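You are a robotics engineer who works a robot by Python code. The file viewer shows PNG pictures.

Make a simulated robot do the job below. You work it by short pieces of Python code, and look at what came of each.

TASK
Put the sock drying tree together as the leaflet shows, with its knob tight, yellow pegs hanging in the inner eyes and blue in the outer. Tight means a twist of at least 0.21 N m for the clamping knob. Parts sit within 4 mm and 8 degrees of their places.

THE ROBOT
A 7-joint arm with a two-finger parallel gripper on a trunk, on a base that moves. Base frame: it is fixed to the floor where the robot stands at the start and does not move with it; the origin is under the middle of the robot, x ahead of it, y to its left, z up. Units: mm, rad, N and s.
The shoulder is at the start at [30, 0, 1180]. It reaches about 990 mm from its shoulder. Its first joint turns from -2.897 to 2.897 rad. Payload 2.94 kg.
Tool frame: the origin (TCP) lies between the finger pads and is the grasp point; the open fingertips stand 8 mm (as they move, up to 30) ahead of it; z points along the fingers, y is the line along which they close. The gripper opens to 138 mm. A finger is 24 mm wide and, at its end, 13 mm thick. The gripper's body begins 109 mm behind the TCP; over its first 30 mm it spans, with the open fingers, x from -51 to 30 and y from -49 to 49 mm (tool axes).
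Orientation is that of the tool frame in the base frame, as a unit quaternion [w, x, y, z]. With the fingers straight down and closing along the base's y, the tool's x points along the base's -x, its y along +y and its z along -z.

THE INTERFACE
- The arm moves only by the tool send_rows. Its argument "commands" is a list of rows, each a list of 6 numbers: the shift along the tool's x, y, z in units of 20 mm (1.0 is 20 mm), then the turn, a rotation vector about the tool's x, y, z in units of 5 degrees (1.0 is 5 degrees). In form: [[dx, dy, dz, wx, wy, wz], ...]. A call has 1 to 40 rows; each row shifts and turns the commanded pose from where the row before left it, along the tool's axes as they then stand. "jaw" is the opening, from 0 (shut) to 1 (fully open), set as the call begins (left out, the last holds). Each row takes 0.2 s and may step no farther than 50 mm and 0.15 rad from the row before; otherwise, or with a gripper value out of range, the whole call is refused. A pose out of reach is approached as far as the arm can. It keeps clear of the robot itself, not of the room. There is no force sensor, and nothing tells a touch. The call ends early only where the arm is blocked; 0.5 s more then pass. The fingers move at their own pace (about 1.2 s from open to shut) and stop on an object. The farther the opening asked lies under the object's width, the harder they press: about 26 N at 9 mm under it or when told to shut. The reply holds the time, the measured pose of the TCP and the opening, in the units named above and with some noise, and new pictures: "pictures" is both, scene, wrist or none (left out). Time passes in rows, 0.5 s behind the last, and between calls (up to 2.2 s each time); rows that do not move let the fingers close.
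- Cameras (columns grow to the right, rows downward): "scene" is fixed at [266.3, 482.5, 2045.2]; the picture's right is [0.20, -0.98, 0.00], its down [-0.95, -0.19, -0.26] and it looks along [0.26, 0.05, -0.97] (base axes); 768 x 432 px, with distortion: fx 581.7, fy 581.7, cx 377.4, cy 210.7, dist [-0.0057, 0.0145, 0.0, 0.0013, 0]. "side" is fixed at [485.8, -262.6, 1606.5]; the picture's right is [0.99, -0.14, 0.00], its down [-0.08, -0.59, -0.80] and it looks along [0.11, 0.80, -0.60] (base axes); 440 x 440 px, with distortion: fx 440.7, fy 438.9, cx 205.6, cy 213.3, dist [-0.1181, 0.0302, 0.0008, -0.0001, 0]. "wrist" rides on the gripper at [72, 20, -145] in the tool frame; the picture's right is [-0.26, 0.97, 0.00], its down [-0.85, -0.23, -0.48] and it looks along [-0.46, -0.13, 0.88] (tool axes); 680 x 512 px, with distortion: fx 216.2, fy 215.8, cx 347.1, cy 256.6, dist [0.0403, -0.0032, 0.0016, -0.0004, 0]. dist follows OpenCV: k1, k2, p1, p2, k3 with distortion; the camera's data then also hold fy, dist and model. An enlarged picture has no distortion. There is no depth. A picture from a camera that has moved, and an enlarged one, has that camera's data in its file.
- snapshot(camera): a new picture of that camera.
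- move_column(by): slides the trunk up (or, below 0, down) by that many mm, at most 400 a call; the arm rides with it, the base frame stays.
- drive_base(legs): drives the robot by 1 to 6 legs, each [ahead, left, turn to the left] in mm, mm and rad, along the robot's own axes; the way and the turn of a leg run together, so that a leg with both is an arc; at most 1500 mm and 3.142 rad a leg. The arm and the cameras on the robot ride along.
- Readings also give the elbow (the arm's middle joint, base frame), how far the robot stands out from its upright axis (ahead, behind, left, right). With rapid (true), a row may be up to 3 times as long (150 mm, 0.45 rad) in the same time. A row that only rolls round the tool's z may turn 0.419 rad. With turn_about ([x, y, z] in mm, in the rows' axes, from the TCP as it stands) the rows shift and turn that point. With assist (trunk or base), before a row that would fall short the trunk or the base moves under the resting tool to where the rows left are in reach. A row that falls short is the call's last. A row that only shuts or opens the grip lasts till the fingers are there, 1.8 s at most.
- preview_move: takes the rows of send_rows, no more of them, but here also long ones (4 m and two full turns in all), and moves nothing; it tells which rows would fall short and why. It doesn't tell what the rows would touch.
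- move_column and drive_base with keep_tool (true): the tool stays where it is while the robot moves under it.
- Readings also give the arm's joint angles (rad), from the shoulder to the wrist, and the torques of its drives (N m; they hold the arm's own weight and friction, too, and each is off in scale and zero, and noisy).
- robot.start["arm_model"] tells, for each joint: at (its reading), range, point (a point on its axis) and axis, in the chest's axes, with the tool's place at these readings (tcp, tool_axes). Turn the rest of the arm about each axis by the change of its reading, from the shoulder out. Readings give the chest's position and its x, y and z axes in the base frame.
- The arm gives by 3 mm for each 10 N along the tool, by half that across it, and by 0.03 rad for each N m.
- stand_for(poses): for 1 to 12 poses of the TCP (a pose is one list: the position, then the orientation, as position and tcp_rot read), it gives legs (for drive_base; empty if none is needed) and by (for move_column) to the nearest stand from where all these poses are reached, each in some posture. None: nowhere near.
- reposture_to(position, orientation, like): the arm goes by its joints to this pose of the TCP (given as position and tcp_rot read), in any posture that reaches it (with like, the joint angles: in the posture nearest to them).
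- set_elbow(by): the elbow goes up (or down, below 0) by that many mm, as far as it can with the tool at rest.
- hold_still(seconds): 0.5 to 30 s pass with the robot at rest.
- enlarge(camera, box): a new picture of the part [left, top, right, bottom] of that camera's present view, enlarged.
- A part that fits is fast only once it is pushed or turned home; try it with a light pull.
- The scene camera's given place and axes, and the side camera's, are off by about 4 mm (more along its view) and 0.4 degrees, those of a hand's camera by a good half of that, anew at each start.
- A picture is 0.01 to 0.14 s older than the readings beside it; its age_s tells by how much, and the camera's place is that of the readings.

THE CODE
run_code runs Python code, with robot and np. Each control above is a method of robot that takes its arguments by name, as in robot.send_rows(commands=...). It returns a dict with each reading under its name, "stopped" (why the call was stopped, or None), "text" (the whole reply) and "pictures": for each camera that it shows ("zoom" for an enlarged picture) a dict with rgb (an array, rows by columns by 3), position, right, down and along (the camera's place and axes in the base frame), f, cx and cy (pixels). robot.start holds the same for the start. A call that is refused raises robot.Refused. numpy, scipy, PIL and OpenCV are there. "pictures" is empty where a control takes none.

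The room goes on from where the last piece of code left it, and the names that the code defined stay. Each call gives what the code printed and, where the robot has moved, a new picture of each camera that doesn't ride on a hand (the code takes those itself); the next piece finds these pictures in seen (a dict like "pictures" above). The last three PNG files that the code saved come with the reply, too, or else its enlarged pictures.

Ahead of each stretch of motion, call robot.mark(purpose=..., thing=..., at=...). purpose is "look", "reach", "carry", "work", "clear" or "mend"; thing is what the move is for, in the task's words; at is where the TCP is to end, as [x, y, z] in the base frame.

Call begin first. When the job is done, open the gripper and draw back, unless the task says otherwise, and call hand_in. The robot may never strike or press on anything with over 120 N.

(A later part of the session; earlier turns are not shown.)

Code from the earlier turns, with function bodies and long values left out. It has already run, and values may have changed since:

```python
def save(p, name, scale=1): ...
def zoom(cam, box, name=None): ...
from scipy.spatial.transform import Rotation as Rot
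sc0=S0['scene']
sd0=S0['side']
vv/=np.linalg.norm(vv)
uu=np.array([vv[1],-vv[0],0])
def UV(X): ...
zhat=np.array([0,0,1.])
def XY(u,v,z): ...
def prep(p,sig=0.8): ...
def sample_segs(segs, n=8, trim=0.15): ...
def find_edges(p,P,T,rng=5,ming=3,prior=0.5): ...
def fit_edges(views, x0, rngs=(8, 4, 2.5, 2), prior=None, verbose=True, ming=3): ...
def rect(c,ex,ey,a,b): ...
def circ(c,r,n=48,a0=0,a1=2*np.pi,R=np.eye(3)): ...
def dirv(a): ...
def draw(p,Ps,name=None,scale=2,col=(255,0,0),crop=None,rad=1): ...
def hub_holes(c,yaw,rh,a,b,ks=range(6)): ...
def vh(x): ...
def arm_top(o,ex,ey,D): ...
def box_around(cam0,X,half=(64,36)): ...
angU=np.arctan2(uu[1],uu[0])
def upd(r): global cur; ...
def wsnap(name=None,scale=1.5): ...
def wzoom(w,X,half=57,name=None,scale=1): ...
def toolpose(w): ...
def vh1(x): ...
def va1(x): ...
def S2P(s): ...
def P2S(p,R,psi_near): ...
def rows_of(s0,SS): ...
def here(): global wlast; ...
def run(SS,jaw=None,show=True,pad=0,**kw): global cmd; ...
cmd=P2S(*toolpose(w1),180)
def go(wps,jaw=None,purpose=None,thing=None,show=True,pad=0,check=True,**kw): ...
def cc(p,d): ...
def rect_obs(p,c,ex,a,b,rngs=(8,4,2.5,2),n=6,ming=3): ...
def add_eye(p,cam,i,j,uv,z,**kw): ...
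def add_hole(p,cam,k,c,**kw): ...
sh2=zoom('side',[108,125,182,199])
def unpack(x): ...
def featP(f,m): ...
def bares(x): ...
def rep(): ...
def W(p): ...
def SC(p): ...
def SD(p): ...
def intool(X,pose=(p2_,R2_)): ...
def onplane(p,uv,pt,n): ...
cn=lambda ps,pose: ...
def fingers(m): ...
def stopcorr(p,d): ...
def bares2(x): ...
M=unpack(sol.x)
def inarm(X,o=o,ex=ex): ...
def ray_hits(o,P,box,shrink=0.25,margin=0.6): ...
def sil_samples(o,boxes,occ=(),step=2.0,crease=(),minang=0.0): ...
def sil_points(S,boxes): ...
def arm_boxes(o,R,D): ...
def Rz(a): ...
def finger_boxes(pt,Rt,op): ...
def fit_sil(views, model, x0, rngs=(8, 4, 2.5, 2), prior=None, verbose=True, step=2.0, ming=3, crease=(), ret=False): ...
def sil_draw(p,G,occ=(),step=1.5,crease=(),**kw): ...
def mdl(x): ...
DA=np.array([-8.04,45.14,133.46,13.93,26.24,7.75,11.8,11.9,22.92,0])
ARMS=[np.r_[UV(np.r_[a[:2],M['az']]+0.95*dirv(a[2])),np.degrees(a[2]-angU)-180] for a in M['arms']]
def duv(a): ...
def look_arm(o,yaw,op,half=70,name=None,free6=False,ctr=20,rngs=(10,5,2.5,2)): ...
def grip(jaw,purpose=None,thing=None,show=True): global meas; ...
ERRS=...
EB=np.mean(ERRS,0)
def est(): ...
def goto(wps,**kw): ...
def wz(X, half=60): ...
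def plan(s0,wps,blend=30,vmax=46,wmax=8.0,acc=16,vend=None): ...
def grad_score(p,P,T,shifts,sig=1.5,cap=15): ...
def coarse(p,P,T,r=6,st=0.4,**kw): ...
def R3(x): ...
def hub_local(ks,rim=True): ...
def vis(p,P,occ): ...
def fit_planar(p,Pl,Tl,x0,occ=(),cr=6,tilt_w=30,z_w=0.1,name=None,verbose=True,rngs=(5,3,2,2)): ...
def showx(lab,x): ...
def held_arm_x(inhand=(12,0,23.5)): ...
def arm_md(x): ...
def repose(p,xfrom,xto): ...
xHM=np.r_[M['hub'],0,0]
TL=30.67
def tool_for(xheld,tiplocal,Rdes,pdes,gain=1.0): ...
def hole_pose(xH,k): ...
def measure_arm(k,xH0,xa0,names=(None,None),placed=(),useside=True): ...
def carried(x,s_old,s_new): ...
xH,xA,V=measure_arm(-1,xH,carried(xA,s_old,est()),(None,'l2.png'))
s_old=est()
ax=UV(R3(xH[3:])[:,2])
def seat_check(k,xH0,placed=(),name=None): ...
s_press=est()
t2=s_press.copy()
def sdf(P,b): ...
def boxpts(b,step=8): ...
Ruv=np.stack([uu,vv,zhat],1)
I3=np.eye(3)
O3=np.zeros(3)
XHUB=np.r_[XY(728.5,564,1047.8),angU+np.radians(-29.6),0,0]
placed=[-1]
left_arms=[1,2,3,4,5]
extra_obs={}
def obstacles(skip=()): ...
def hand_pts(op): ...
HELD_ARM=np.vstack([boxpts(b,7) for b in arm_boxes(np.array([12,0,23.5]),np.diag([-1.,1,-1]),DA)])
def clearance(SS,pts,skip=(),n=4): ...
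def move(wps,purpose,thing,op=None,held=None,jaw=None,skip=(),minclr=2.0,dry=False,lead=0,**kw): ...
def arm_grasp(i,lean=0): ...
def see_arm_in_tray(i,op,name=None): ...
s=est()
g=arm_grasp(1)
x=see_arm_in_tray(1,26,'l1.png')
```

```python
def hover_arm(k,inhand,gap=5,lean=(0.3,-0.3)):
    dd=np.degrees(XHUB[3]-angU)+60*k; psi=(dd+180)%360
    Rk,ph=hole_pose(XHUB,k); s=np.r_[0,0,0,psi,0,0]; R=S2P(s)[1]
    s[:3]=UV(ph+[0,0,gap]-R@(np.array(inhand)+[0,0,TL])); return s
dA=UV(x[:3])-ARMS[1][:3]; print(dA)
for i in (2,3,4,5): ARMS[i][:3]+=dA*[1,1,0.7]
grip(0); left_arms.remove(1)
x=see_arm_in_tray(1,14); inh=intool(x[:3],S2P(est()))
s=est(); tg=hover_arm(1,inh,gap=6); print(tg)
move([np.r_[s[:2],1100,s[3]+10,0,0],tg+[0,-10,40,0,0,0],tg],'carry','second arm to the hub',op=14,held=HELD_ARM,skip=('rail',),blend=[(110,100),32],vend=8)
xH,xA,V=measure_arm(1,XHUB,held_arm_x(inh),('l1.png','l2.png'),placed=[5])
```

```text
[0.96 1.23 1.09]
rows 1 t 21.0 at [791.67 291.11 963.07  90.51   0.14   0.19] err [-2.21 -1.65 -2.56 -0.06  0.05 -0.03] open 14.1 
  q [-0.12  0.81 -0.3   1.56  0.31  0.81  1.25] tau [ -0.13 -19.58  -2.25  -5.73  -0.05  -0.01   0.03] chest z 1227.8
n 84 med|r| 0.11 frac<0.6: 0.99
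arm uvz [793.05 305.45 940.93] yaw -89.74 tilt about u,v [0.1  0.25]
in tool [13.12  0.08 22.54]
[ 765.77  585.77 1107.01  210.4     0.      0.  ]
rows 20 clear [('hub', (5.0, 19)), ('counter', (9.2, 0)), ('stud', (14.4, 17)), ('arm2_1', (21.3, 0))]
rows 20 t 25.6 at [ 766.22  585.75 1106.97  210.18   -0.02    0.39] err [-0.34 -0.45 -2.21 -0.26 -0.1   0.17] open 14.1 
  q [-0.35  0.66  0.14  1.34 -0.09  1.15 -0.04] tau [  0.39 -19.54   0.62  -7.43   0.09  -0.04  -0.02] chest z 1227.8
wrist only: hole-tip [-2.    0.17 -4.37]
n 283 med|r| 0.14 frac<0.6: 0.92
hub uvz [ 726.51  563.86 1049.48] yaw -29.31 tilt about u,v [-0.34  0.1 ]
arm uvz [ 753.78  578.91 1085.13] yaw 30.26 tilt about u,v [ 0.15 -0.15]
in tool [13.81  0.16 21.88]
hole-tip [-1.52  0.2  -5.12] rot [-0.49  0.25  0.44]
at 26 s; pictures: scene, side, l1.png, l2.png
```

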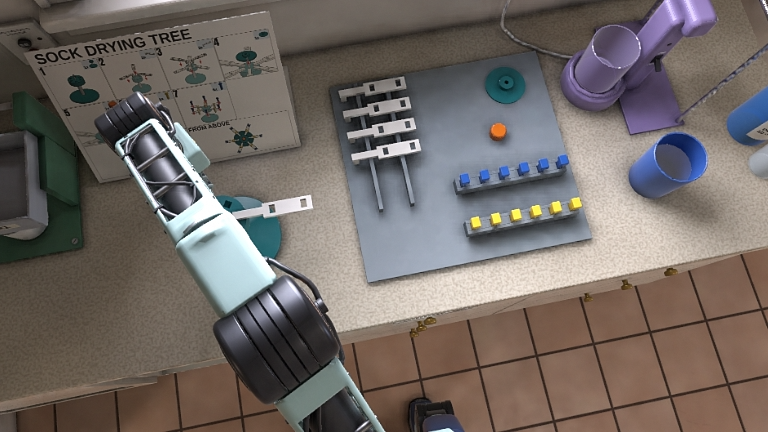

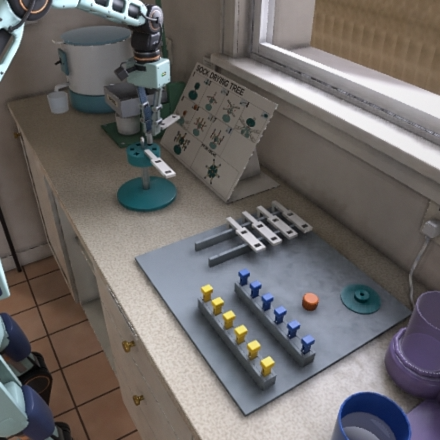

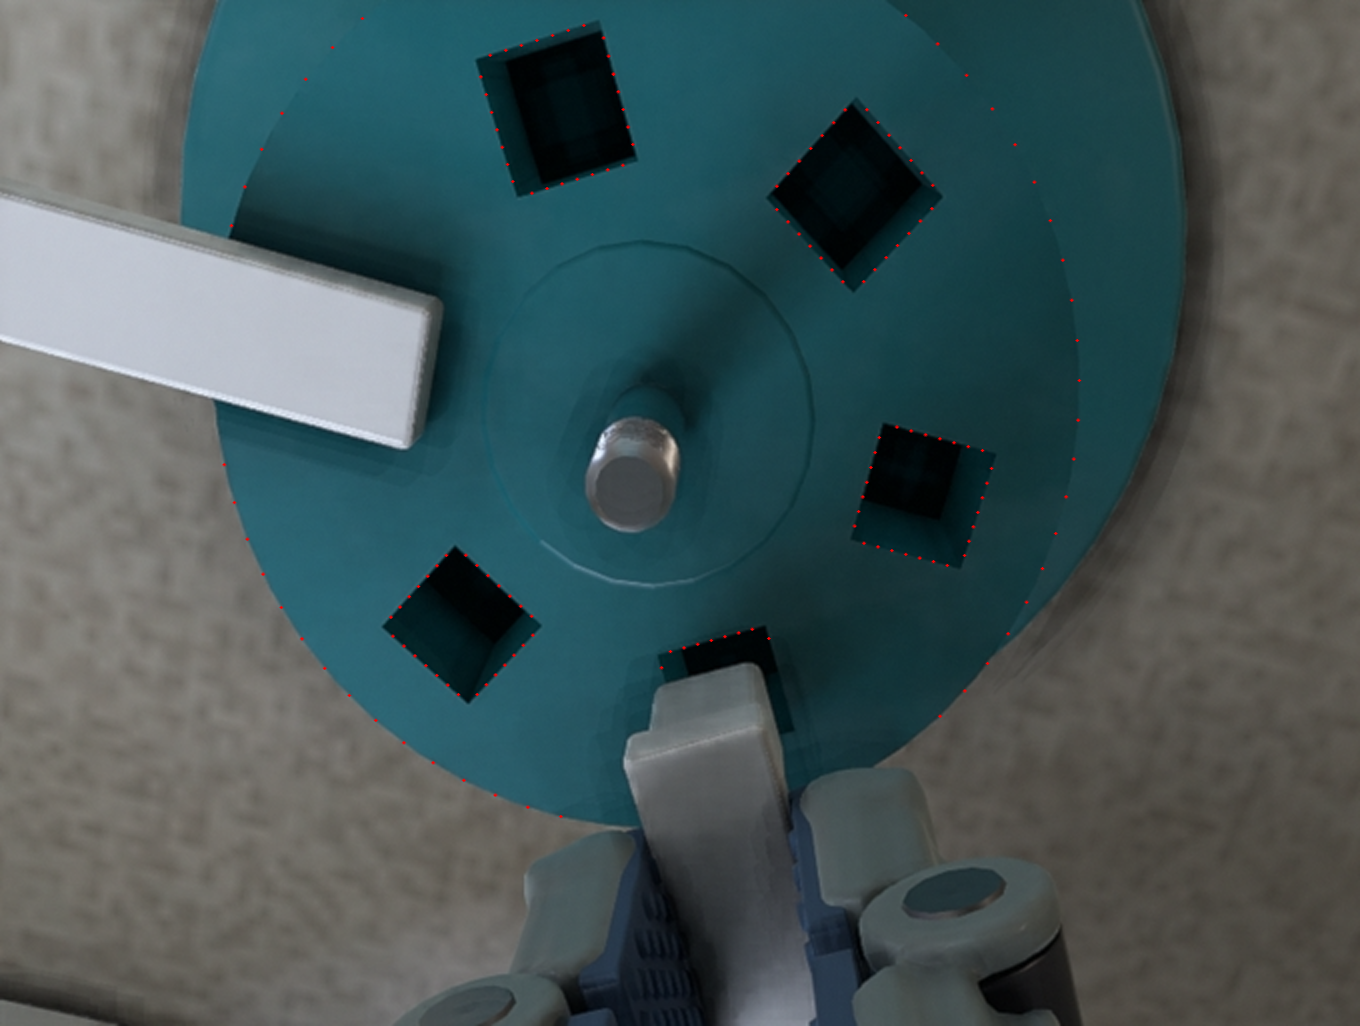

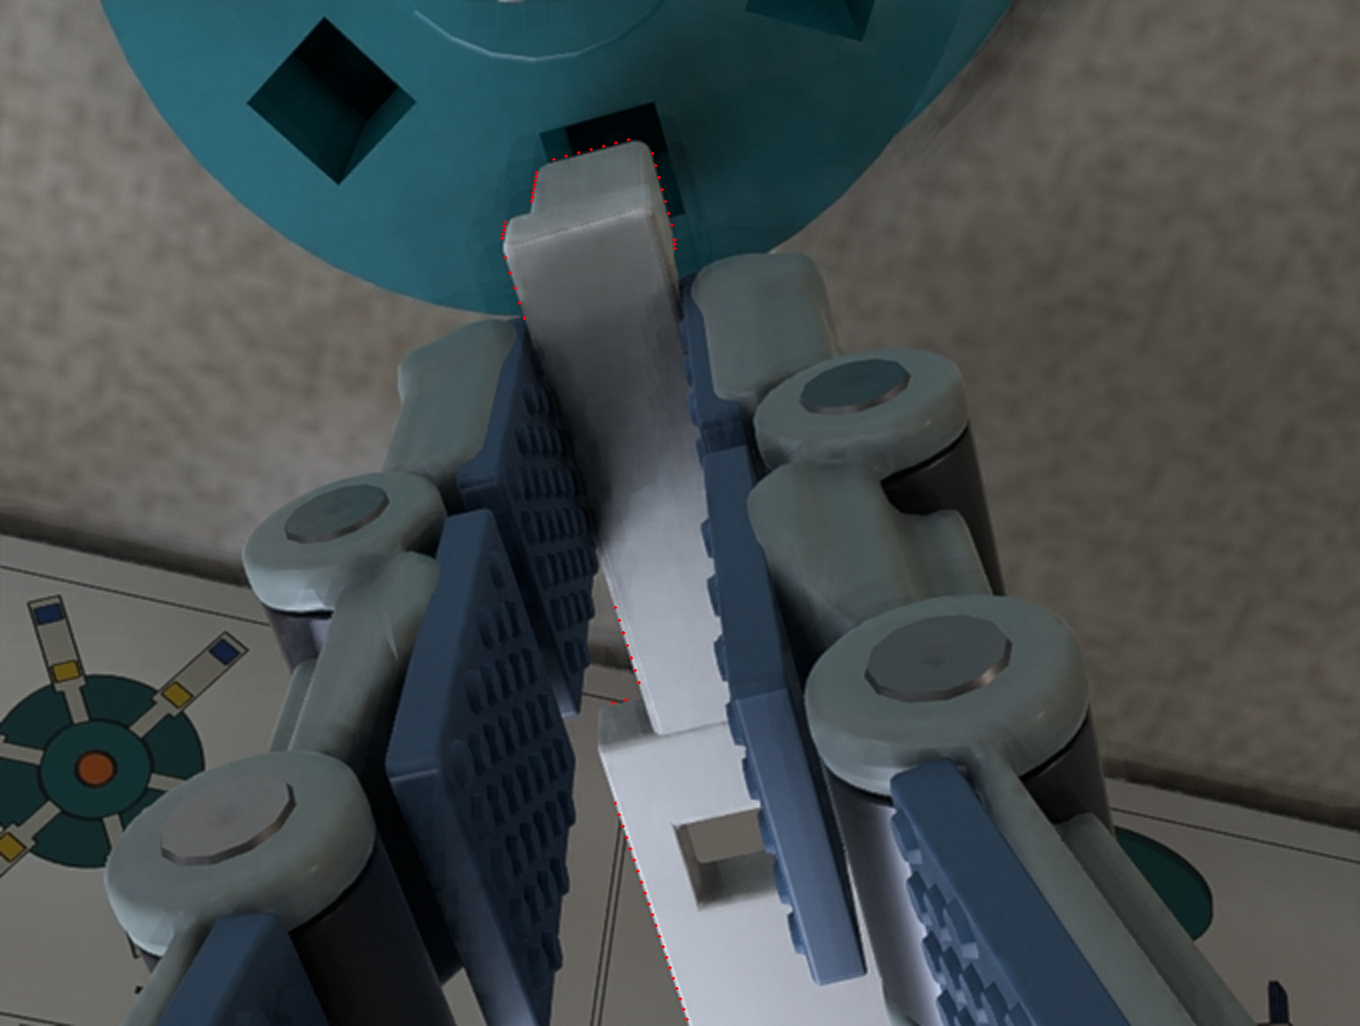

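```python
def hub_in_side(xg,placed,occ,name=None,free=True):
    z=SD(zoom('side',box_around(sd0,xg[:3]-[0,0,10],(28,28))))
    oc=list(occ)+[(xg[:3]+[0,0,18],np.eye(3),[4.5,4.5,19])]
    for j in placed:
        Rj,pj=hole_pose(xg,j); oc+=arm_boxes(pj+Rj@[0,0,8],Rj,DA)[:2]
    return fit_planar(z,*hub_local([j for j in range(6) if j not in placed]),xg,occ=oc,cr=2,tilt_w=1e4,z_w=100,name=name)
pt,Rt=S2P(est())
xs=hub_in_side(xHM,[5],finger_boxes(pt,Rt,14)+arm_md(xA)[0],'l1.png'); showx('now',xs); showx('was',xHM)
z=SD(sh2); xs0=fit_planar(z,*hub_local(range(6)),xHM,occ=[(xHM[:3]+[0,0,18],np.eye(3),[4.5,4.5,19])],cr=2,tilt_w=1e4,z_w=100); showx('side at start',xs0)
sil_draw(V[1][0],arm_md(xA),V[1][1],name='l2.png',scale=2.4)
```

```text
n 184 med|r| 0.17 [181] of [182]
now uvz [ 727.11  564.38 1048.68] yaw -29.42 tilt about u,v [ 0. -0.]
was uvz [ 727.14  564.6  1048.68] yaw -29.46 tilt about u,v [0. 0.]
n 231 med|r| 0.15 [228] of [230]
side at start uvz [ 727.16  564.59 1048.68] yaw -29.45 tilt about u,v [ 0. -0.]
at 26 s; pictures: l1.png, l2.png
```

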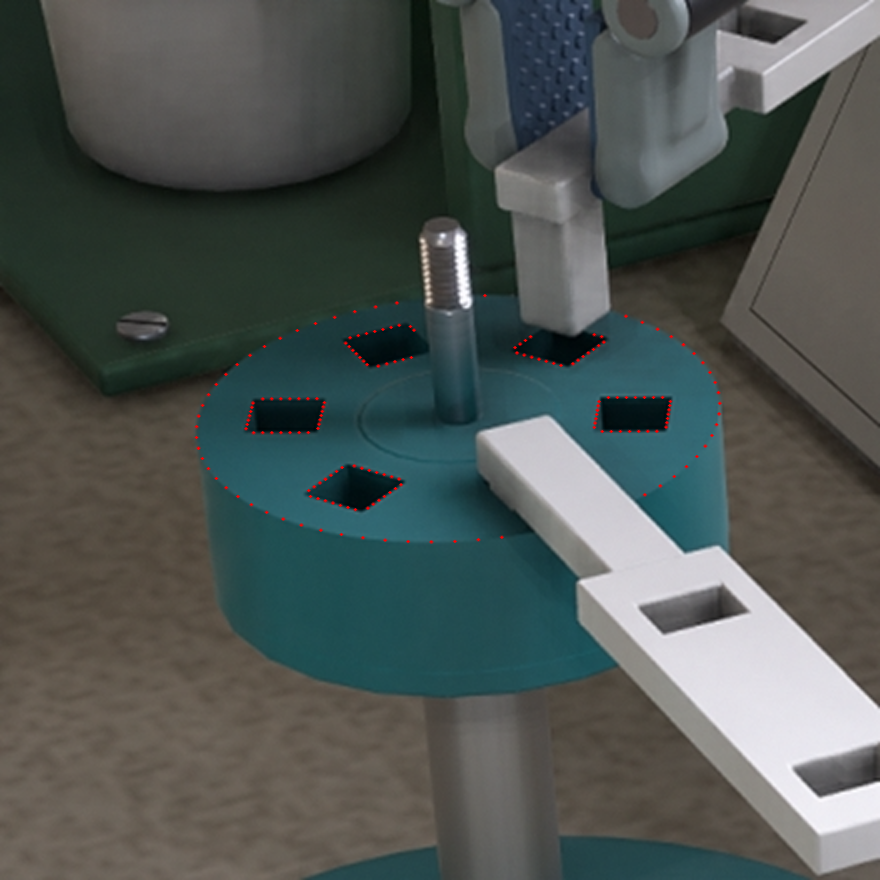

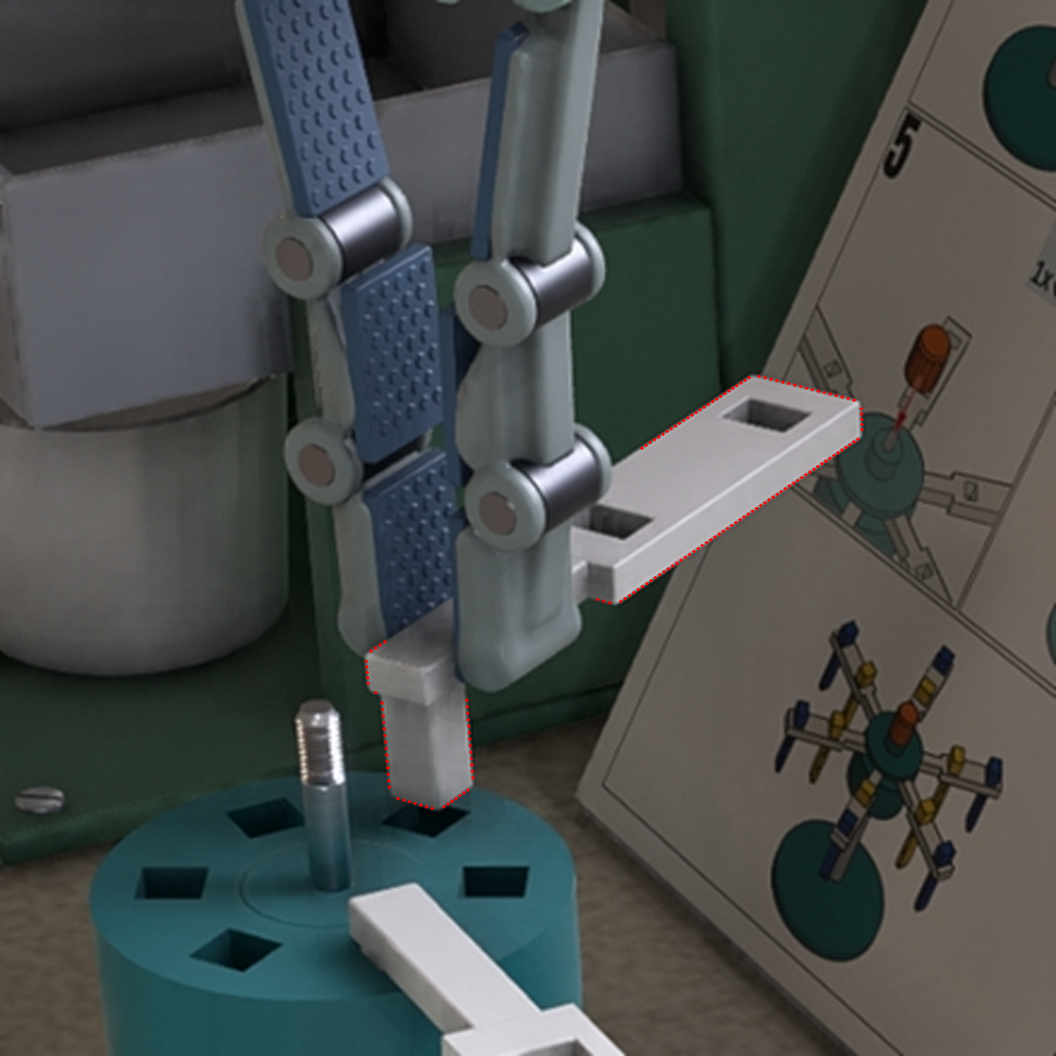

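```python
xHM=xs.copy(); xHM[:3]+=M['hub'][:3]-xs0[:3]
def arm_align(k,xH,xA,thing,pl,gap=1.5,gain=1.0,names=(None,None)):
    Rk,ph=hole_pose(xH,k); s_old=est()
    t1=tool_for(xA,[0,0,-TL],Rk,ph+[0,0,gap],gain=gain)
    goto([t1],purpose='carry',thing=thing,acc=4,vend=3,show=False)
    return measure_arm(k,xH,carried(xA,s_old,est()),names,placed=pl)
def rest_err(k,xH,xA):
    Rk,ph=hole_pose(xH,k); return UV(ph-xA[:3]-R3(xA[3:])@[0,0,-TL])
def hub_only(xH0,k,pl):
    pt,Rt=S2P(est()); occf=finger_boxes(pt,Rt,14)+arm_md(held_arm_x(inh))[0]
    zH=wz(xH0[:3]+dirv(xH0[3]+k*np.pi/3)*8,half=85); oc=[(xH0[:3]+[0,0,18],np.eye(3),[4.5,4.5,19])]
    for j in pl:
        Rj,pj=hole_pose(xH0,j); oc+=arm_boxes(pj+Rj@[0,0,8.5],Rj,DA+[0,0,0,1,1,1,0,0,0,0])
    return fit_planar(zH,*hub_local([j for j in range(6) if j not in list(pl)+[k]]),xH0,occ=occf+oc,verbose=False,cr=2),zH
def arm_enter(k,xH,xA,thing,pl,depth=3.5):
    Rk,ph=hole_pose(xH,k); s_old=est(); e=rest_err(k,xH,xA)
    t1=tool_for(xA,[0,0,-TL],Rk,ph+[0,0,min(1.2,-e[2])],gain=0); t2=tool_for(xA,[0,0,-TL],Rk,ph-Rk[:,2]*depth,gain=0)
    robot.mark(purpose='carry',thing=thing,at=[float(x) for x in S2P(t2)[0]])
    run([t1-EB,(t1+t2)/2-EB,t2-EB],show=False)
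    xA2=carried(xA,s_old,est()); xH2,zH=hub_only(xH,k,pl)
    print('hub shift in commanded frame',UV(xH2[:3]-xH[:3]),'tau',cur['tau'])
    sil_draw(zH,arm_md(xA2),finger_boxes(*S2P(est()),14),name='l1.png',scale=1.6)
    save(zoom('side',box_around(sd0,ph+[0,0,10],(30,30))),'l2.png',1.6)
    return xH2,xA2
xH,xA,V=arm_align(1,xH,xA,'second arm to the hub',[5],gain=0.8)
e=rest_err(1,xH,xA)
if np.hypot(*e[:2])<0.7: xH2,xA2=arm_enter(1,xH,xA,'second arm into the hub',[5])
```

```text
wrist only: hole-tip [ 0.38 -0.55 -2.7 ]
n 282 med|r| 0.18 frac<0.6: 1.00
hub uvz [ 727.2   563.39 1047.92] yaw -29.48 tilt about u,v [-0.21  0.12]
arm uvz [ 752.83  579.47 1080.97] yaw 30.61 tilt about u,v [-0.33 -0.12]
in tool [13.34  0.04 22.42]
hole-tip [ 0.18 -0.65 -2.48] rot [ 0.12  0.25 -0.09]
hub shift in commanded frame [0.01 0.26 0.52] tau [  0.49 -19.35   0.67  -7.57  -0.08   0.29  -0.03]
at 27 s; pictures: scene, side, l1.png, l2.png
```

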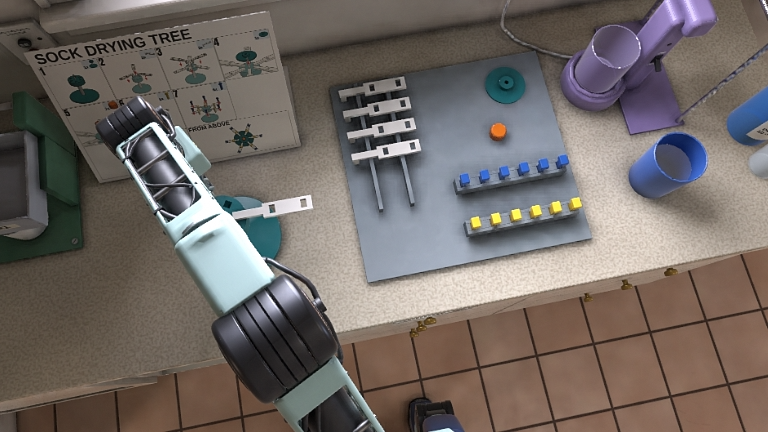

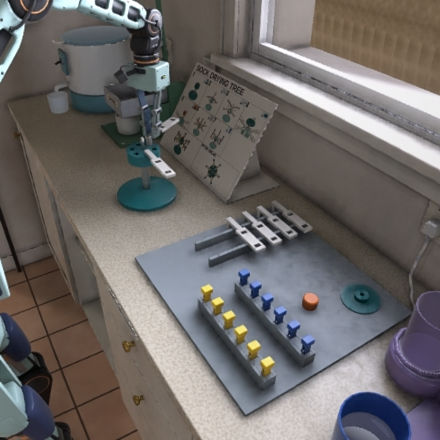

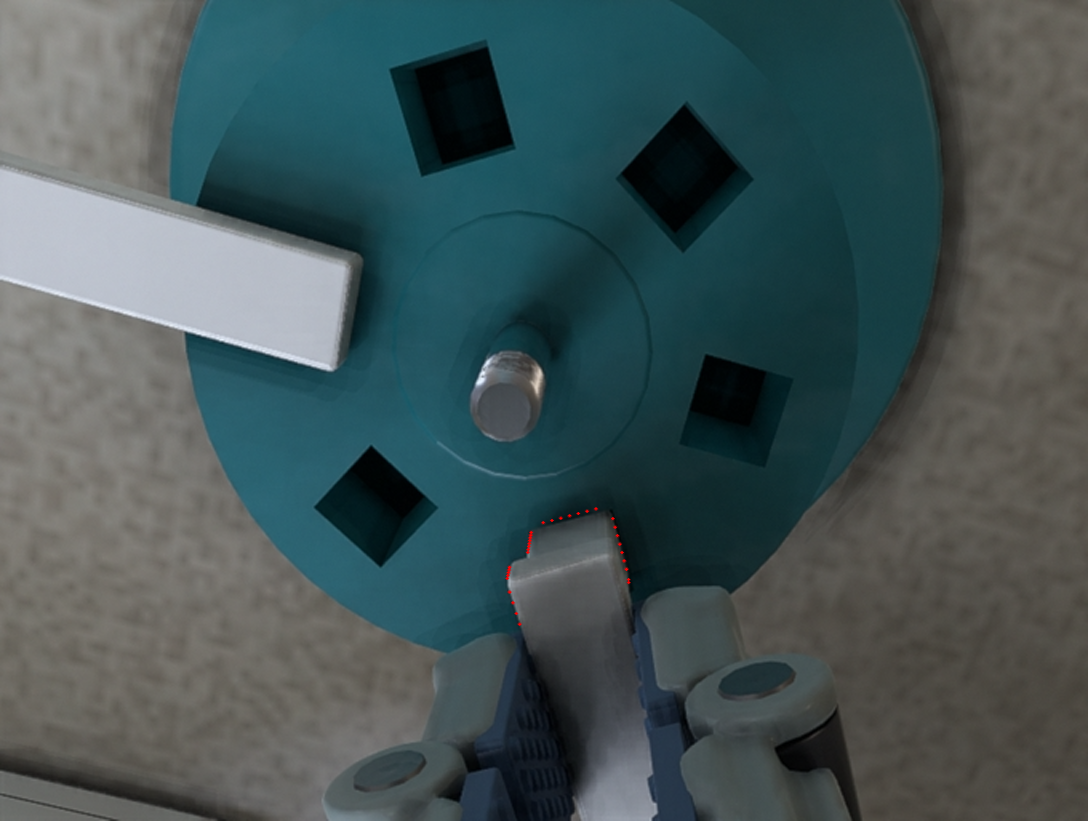

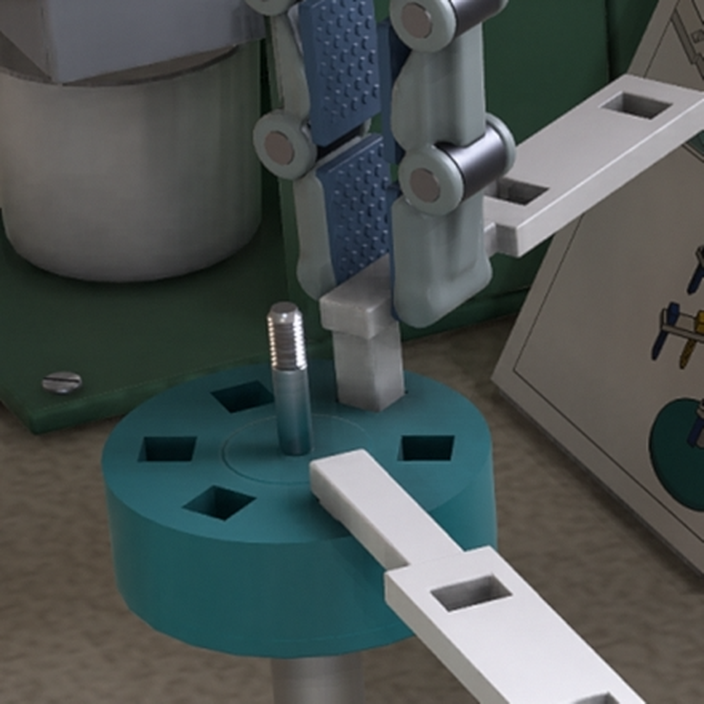

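```python
def arm_home(k,xH2,xA2,thing,pl,press=2.6,pull=1.3):
    Rk,ph=hole_pose(xH2,k); ax=UV(Rk[:,2]); s0=est(); rem=22.92-rest_err(k,xH2,xA2)[2]
    seat=s0.copy(); seat[:3]-=ax*rem; tp=seat.copy(); tp[:3]-=ax*press; tu=seat.copy(); tu[:3]+=ax*pull
    SS=np.vstack([plan(cmd,[tp-EB],acc=6,vend=2.5),[tp-EB],[(tp+tu)/2-EB],[tu-EB]])
    robot.mark(purpose='work',thing=thing,at=[float(x) for x in S2P(tu)[0]]); run(SS,show=False)
    xs,x=seat_check(k,xH2,placed=pl,name='l1.png'); print('hub shift',UV(xs[:3]-xH2[:3]),'tau',cur['tau']); return xs,x
xHs,xs_=arm_home(1,xH2,xA2,'press second arm home and try it',[5])
```

```text
n 200 med|r| 0.06 frac<0.6: 0.99
hub uvz [ 726.96  563.05 1048.06] yaw -29.48 tilt about u,v [-0.17  0.14]
arm gap 2.07 xy [0.13 0.36] droop, yaw [0.04 0.13]  TCP above hub 31.57
hub shift [-0.26 -0.59 -0.38] tau [ -0.93 -20.49   1.37  -7.64   0.31  -0.07   0.07]
at 29 s; pictures: scene, side, l1.png, l2.png
```

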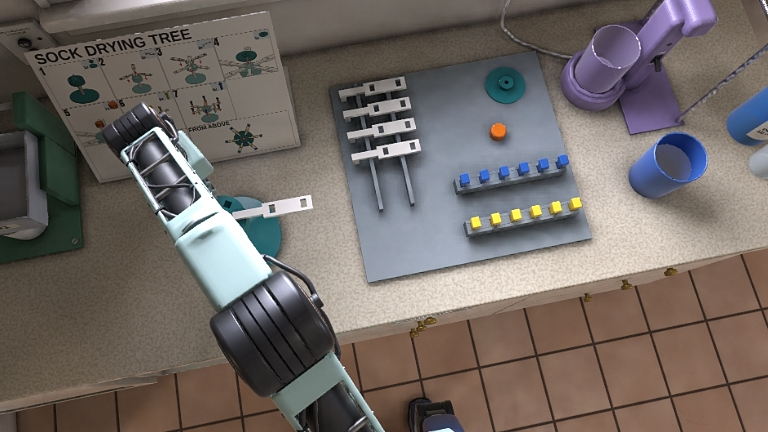

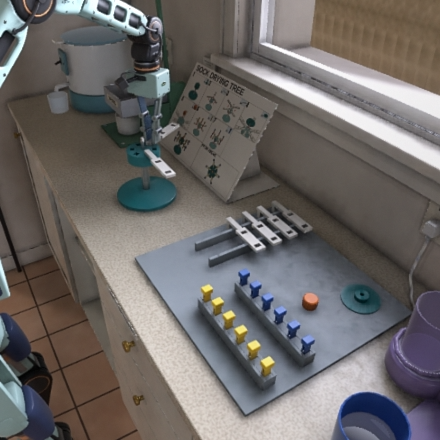

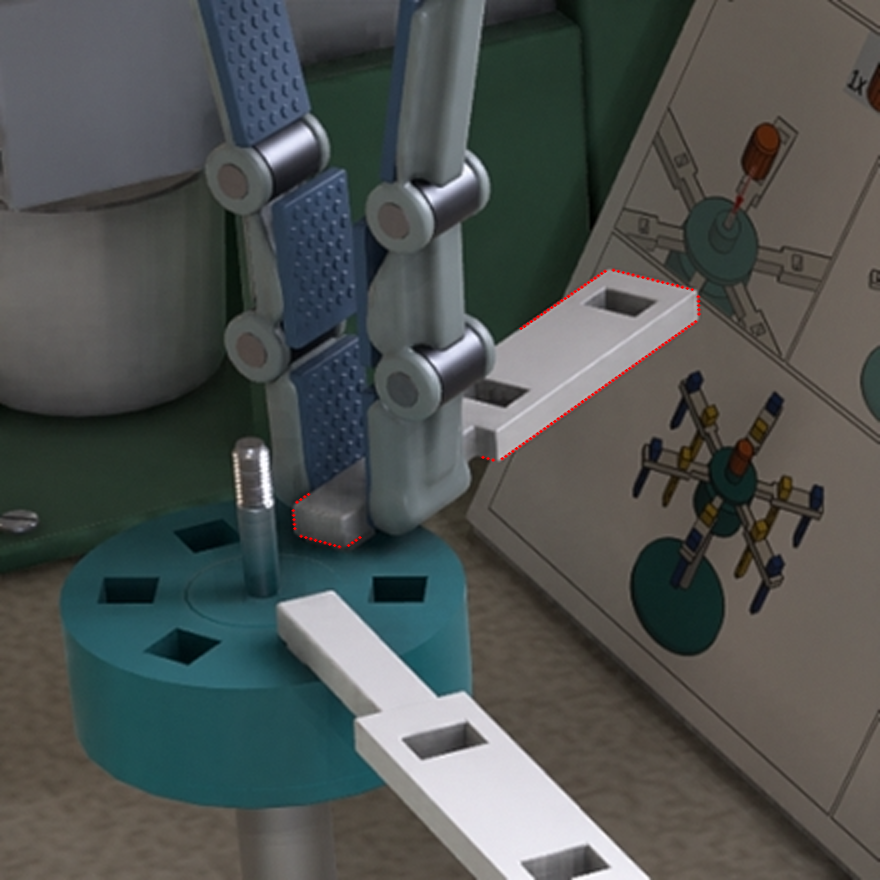

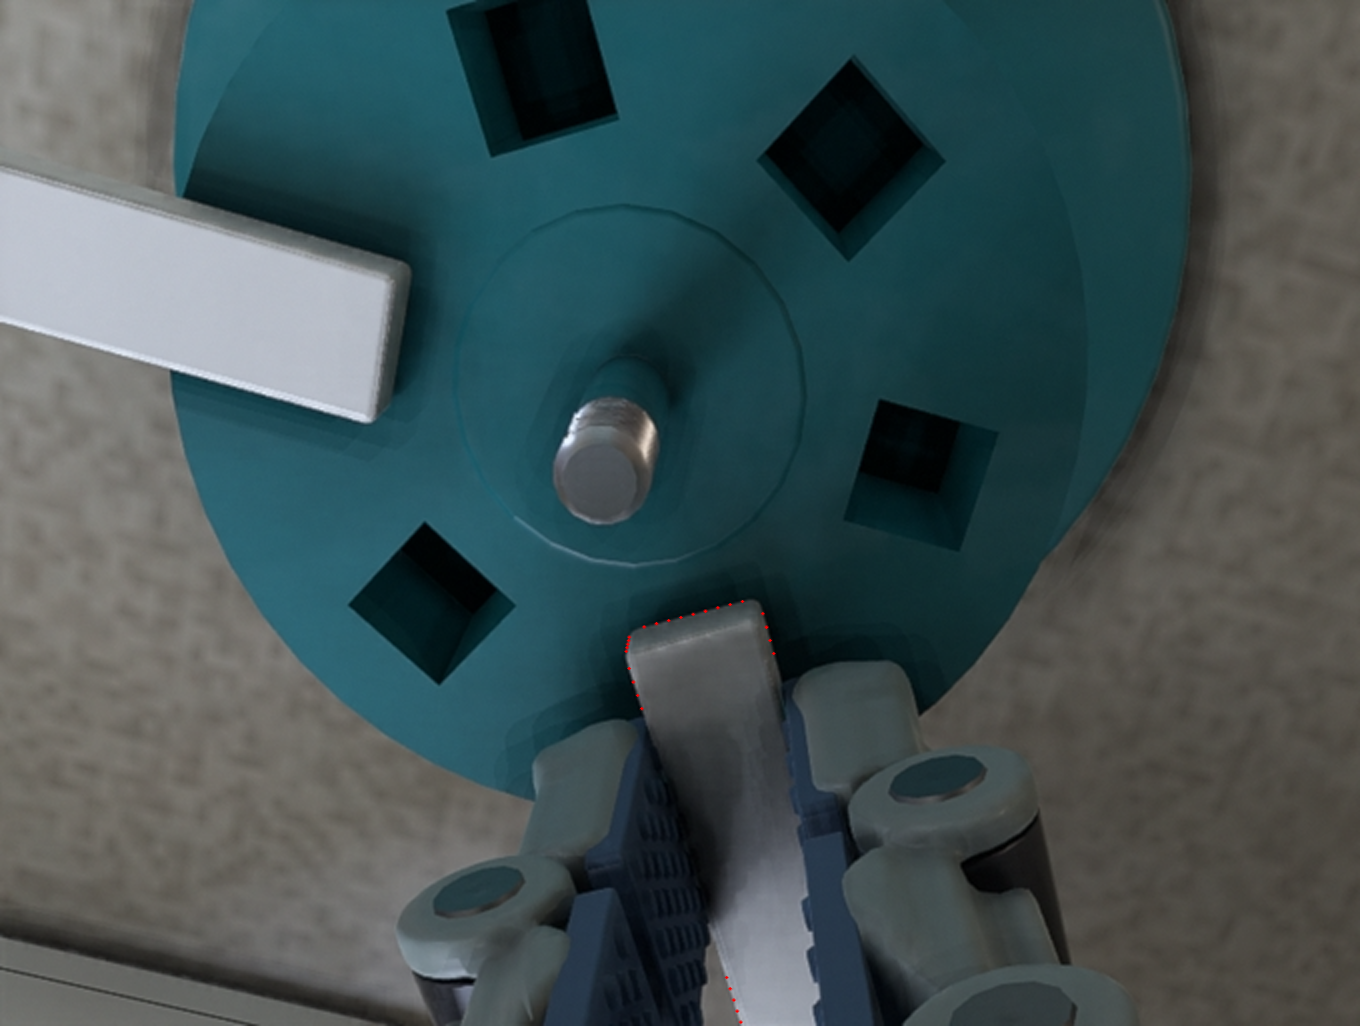

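```python
s=est(); ax=UV(R3(xHs[3:])[:,2])
lat=np.r_[UV(xHs[:3]-xH2[:3])[:2]*0.5,0,0,0,0]
robot.mark(purpose='mend',thing='second arm: grip higher to press it home',at=[float(x) for x in S2P(s)[0]])
run([cmd+lat+[0,0,-2.2,0,0,0]],show=False)
run([cmd,cmd+[0,0,2.2,0,0,0]],jaw=19,show=False)
xs1,x1=seat_check(1,xHs,placed=[5]); print(cur['tau'],cur['op'])
run([cmd],jaw=0,show=False)
xs1,x1=seat_check(1,xHs,placed=[5]); print(cur['tau'],cur['op'])
robot.mark(purpose='work',thing='press second arm home',at=[float(x) for x in S2P(est()+[0,0,-3.5,0,0,0])[0]])
c0=cmd.copy(); run([c0+[0,0,-2,0,0,0],c0+[0,0,-3.8,0,0,0]],show=False)
xs2,x2=seat_check(1,xs1,placed=[5]); print(cur['tau'],'shift',UV(xs2[:3]-xs1[:3]))
```

```text
n 204 med|r| 0.12 frac<0.6: 0.98
hub uvz [ 727.7   562.59 1047.22] yaw -29.50 tilt about u,v [-0.18  0.19]
arm gap 0.66 xy [0.51 0.25] droop, yaw [1.4  0.06]  TCP above hub 32.41
[  0.13 -19.65   0.77  -7.1   -0.05   0.01   0.09] 19.3
n 203 med|r| 0.07 frac<0.6: 0.97
hub uvz [ 727.35  562.96 1047.24] yaw -29.49 tilt about u,v [-0.19  0.21]
arm gap 0.96 xy [0.47 0.39] droop, yaw [1.38 0.12]  TCP above hub 32.38
[ -1.11 -19.27   1.09  -7.1    0.11   0.11   0.09] 14.0
n 204 med|r| 0.06 frac<0.6: 0.99
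hub uvz [ 727.35  563.02 1043.75] yaw -29.53 tilt about u,v [-0.39  0.28]
arm gap 0.71 xy [0.43 0.36] droop, yaw [1.18 0.18]  TCP above hub 32.08
[  0.51 -15.45   0.44  -4.76  -0.09   0.06  -0.04] shift [-0.    0.06 -3.49]
at 32 s; pictures: scene, side, 216_zoom.png, 217_zoom.png, 218_zoom.png
```

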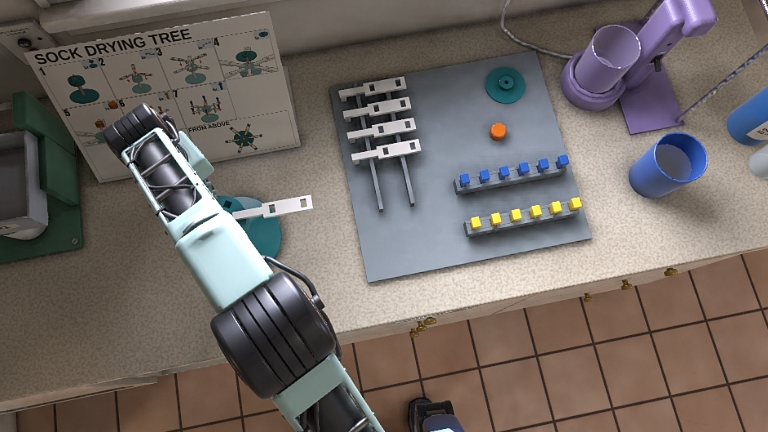

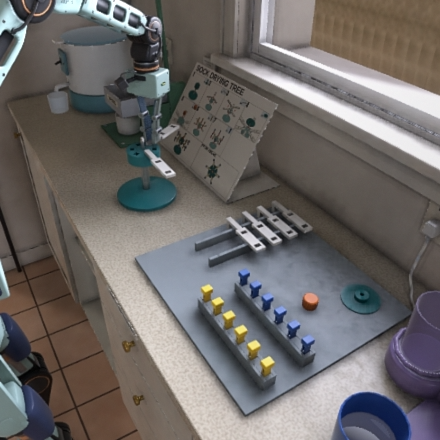

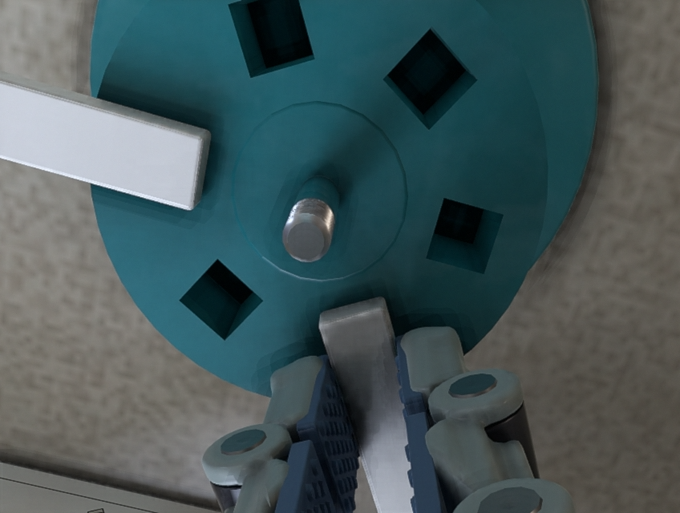

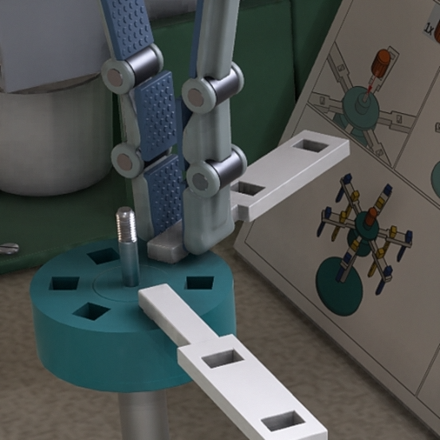

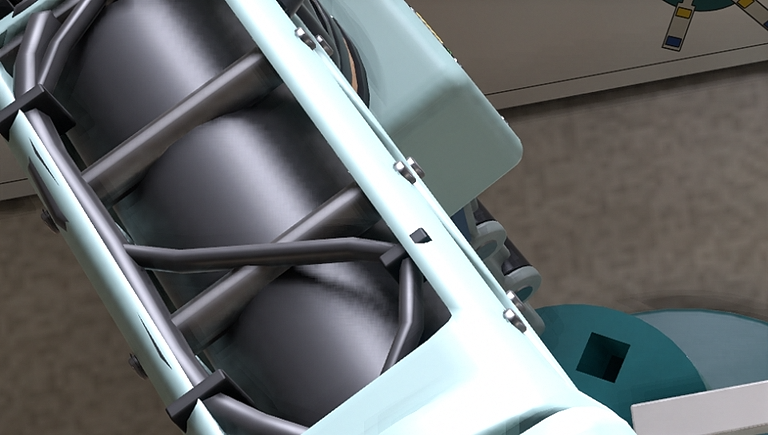

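```python
def arm_fixedcams(k,xHm=None,name=None,cams=('side','scene'),occ_extra=()):
    xHm=xHM if xHm is None else xHm
    pt,Rt=S2P(est()); occ=finger_boxes(pt,Rt,cur['op'])+[(pt+Rt@np.array([-10,0,-190]),Rt,[75,60,85])]+list(occ_extra)
    Rk,ph=hole_pose(xHm,k); e=Rk[:,0]
    def md(x): return [arm_boxes(ph+Rk@[x[1],x[2],7.75+x[0]],Rk@Rot.from_rotvec([x[5],x[3],x[4]]).as_matrix(),DA)[:2]]
    V=[]
    if 'side' in cams: V.append((SD(zoom('side',box_around(sd0,ph+e*60,(34,34)))),occ))
    if 'scene' in cams: V.append((SC(zoom('scene',box_around(sc0,ph+e*60,(64,48)))),occ))
    x=fit_sil(V,md,np.zeros(6),rngs=(8,4,2.5,2),step=1.2,prior=lambda x:np.r_[x[1:3]*8,x[3:]*10])
    print(k,'gap %.2f'%x[0],'xy',x[1:3],'droop, yaw, roll',np.degrees(x[3:]))
    if name: sil_draw(V[0][0],md(x),occ,name=name,scale=2)
    return x
x=arm_fixedcams(5,name='l1.png')
```

```text
n 556 med|r| 0.07 frac<0.6: 0.95
5 gap 0.61 xy [0.04 0.53] droop, yaw, roll [ 1.51  0.02 -0.95]
at 32 s; pictures: l1.png
```

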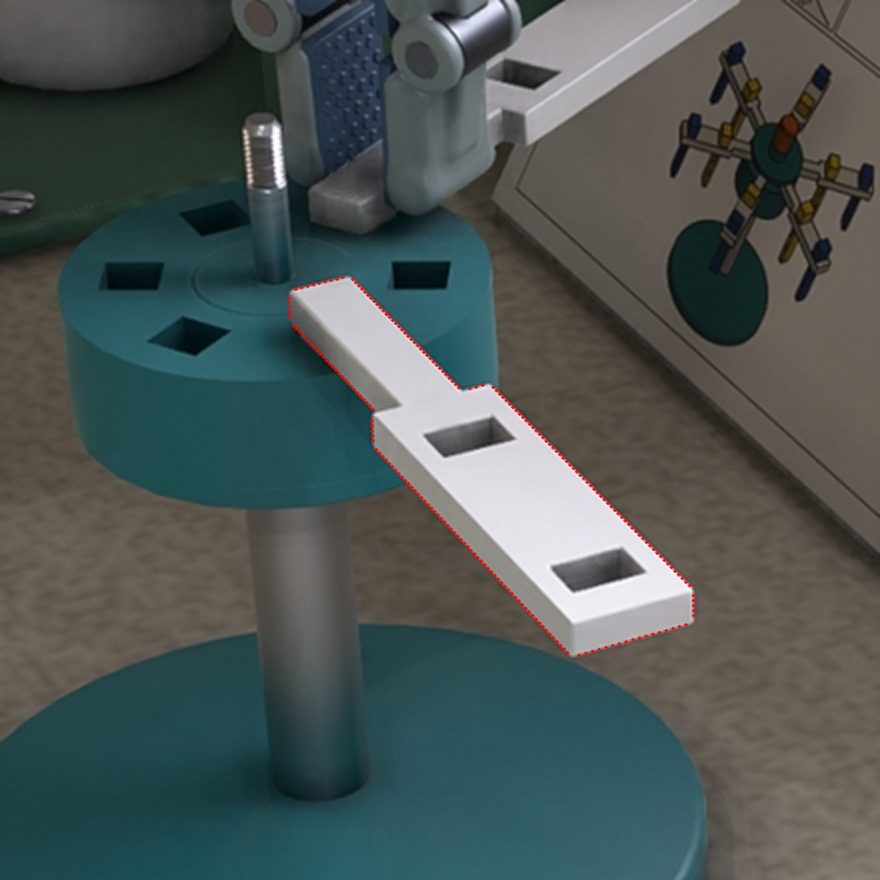

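```python
def let_go(thing,unload=0,jaw=24):
    robot.mark(purpose='clear',thing=thing,at=[float(x) for x in S2P(est()+[0,0,unload,0,0,0])[0]])
    if unload: run([cmd+[0,0,unload,0,0,0]],show=False)
    run([cmd.copy()],jaw=jaw,show=False)
let_go('second arm',unload=3.0,jaw=26); placed=[5,1]
s=est(); g=arm_grasp(2)+[0,0,0.5,0,0,0]
move([s+[0,0,55,0,0,0],g+[0,0,130,10,0,0],g],'reach','third arm of the drying tree',jaw=26,blend=[(40,60),(110,95)],vend=7)
x=see_arm_in_tray(2,26,'l1.png')
```

```text
rows 21 clear [('hub', (4.9, 0)), ('placed1_0', (5.8, 0)), ('arm2_0', (6.0, 20)), ('rail1', (6.9, 20))]
rows 21 t 37.4 at [840.41 293.05 966.7   90.59   0.24  -0.02] err [-2.56 -1.33 -0.2   0.03  0.16 -0.24] open 26.0 
  q [-0.1   0.92 -0.3   1.32  0.3   0.94  1.29] tau [  0.37 -21.61  -2.32  -6.31  -0.04  -0.04  -0.01] chest z 1227.4
n 150 med|r| 0.11 frac<0.6: 0.99
arm uvz [841.7  306.81 939.21] yaw -89.65 tilt about u,v [0.16 0.39]
in tool [12.87 -0.37 25.52]
at 37 s; pictures: scene, side, l1.png
```

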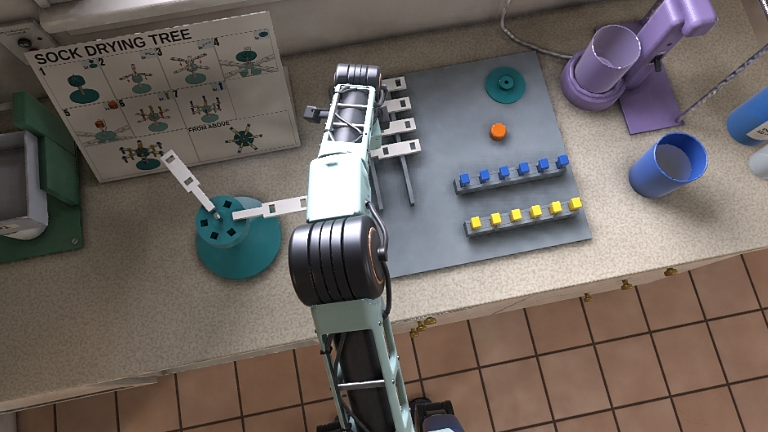

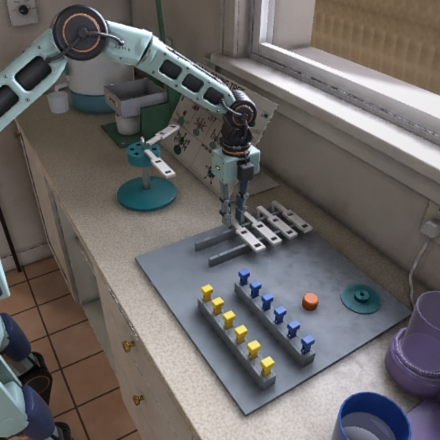

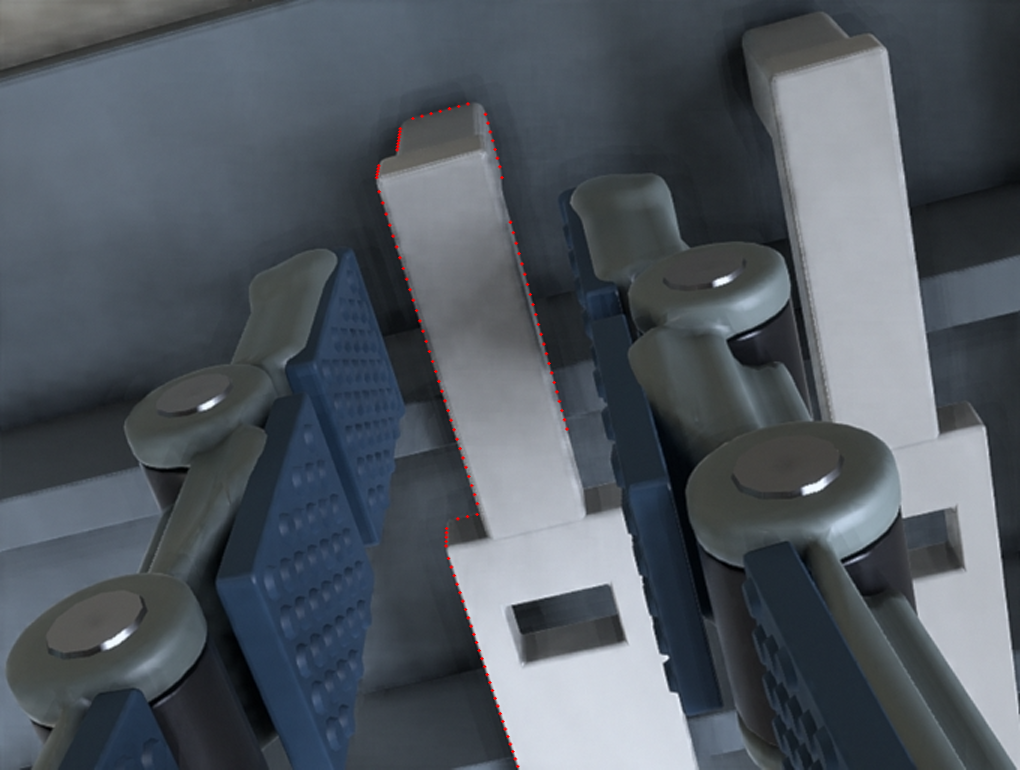

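```python
print(here()-cmd)
x=see_arm_in_tray(2,26)
r=robot.preview_move(commands=rows_of(cmd,plan(cmd,[np.r_[est()[:2],1110,110,0,0]-EB,hover_arm(3,[12,0,23.5],gap=50)-EB,hover_arm(3,[12,0,23.5])-EB],blend=[(110,100),32],vend=8)));print(r['text'])
```

```text
[-2.56 -1.33 -0.2   0.03  0.16 -0.24]
n 150 med|r| 0.11 frac<0.6: 0.99
arm uvz [841.7  306.81 939.2 ] yaw -89.65 tilt about u,v [0.16 0.39]
in tool [12.87 -0.37 25.52]
every row is in reach
at 37 s; pictures: scene, side, 232_zoom.png
```

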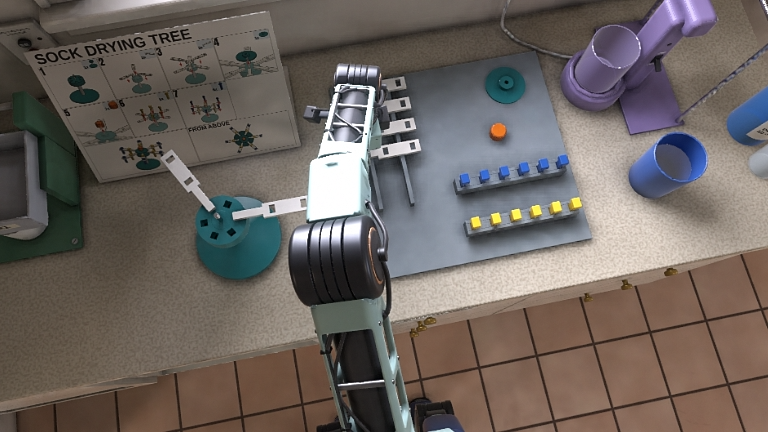

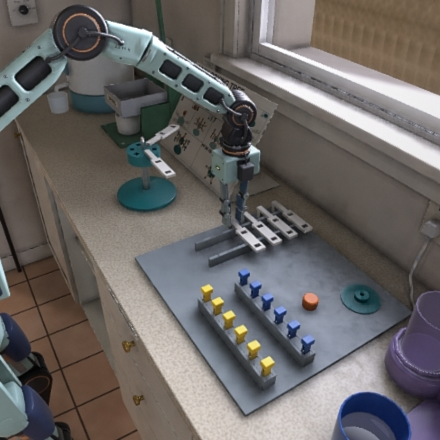

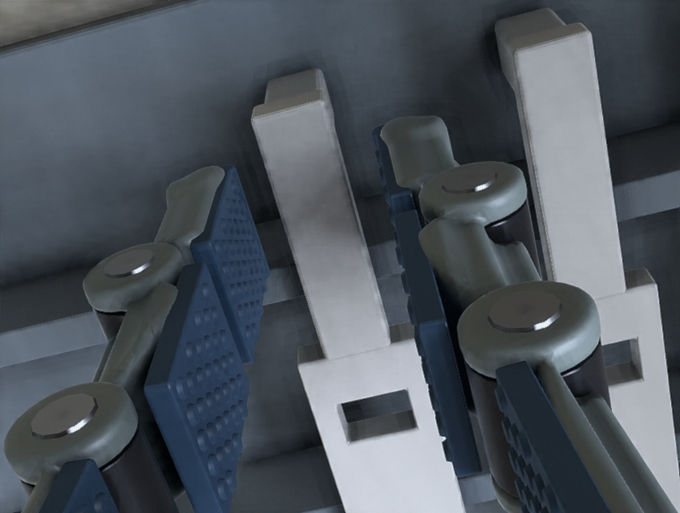

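```python
def final_to_arm(x,thing,lean=0,want=(12.5,0,23.5)):
    pt,Rt=S2P(est()); dlt=intool(x[:3],(pt,Rt))-np.array(want)
    if abs(dlt[2])>0.7 or abs(dlt[1])>1.2 or abs(dlt[0])>2:
        goto([est()+np.r_[UV(Rt@dlt),0,0,0]],purpose='reach',thing=thing,acc=6,vend=4,show=False)
final_to_arm(x,'third arm of the drying tree')
grip(0); left_arms.remove(2)
x=see_arm_in_tray(2,14); inh=intool(x[:3],S2P(est()))
s=est(); tg=hover_arm(3,inh,gap=6); print(tg)
move([np.r_[s[:2]-[15,0],1130,s[3]+25,0,0],tg+[6,-12,62,-25,0,0],tg],'carry','third arm to the hub',op=14,held=HELD_ARM,skip=('rail',),blend=[(130,100),(100,55)],vend=8)
xH,xA,V=measure_arm(3,XHUB,held_arm_x(inh),('l1.png','l2.png'),placed=placed)
```

```text
rows 1 t 38.6 at [839.44 293.91 965.57  90.7    0.41   0.05] err [-3.16 -0.83  0.69  0.14  0.33 -0.17] open 13.6 
  q [-0.11  0.92 -0.3   1.33  0.3   0.93  1.29] tau [  0.18 -21.39  -2.37  -6.28  -0.01   0.01   0.02] chest z 1227.4
n 87 med|r| 0.10 frac<0.6: 0.98
arm uvz [841.69 305.64 938.53] yaw -89.27 tilt about u,v [0.21 0.51]
in tool [11.33 -0.02 24.17]
[ 692.52  584.42 1108.64  330.4     0.      0.  ]
rows 34 clear [('hub', (6.7, 33)), ('counter', (8.5, 0)), ('stud', (13.3, 30)), ('arm3_1', (19.8, 0))]
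rows 34 t 45.9 at [ 693.56  584.25 1106.75  330.64    0.07    0.07] err [ 0.24 -0.6  -4.06  0.19 -0.01 -0.15] open 13.6 
  q [-0.08  0.54  0.57  1.64 -0.32  1.06 -1.89] tau [  0.74 -15.44   3.01  -7.06  -0.08   0.13   0.01] chest z 1227.4
wrist only: hole-tip [-1.1  -0.62 -4.72]
n 422 med|r| 0.19 frac<0.6: 0.83
hub uvz [ 727.8   563.22 1049.96] yaw -29.73 tilt about u,v [-0.24  0.02]
arm uvz [ 702.16  578.81 1084.61] yaw 150.20 tilt about u,v [ 0.96 -0.44]
in tool [11.15  0.12 24.03]
hole-tip [-0.68 -1.21 -4.05] rot [-1.21  0.45  0.07]
at 46 s; pictures: scene, side, l1.png, l2.png
```

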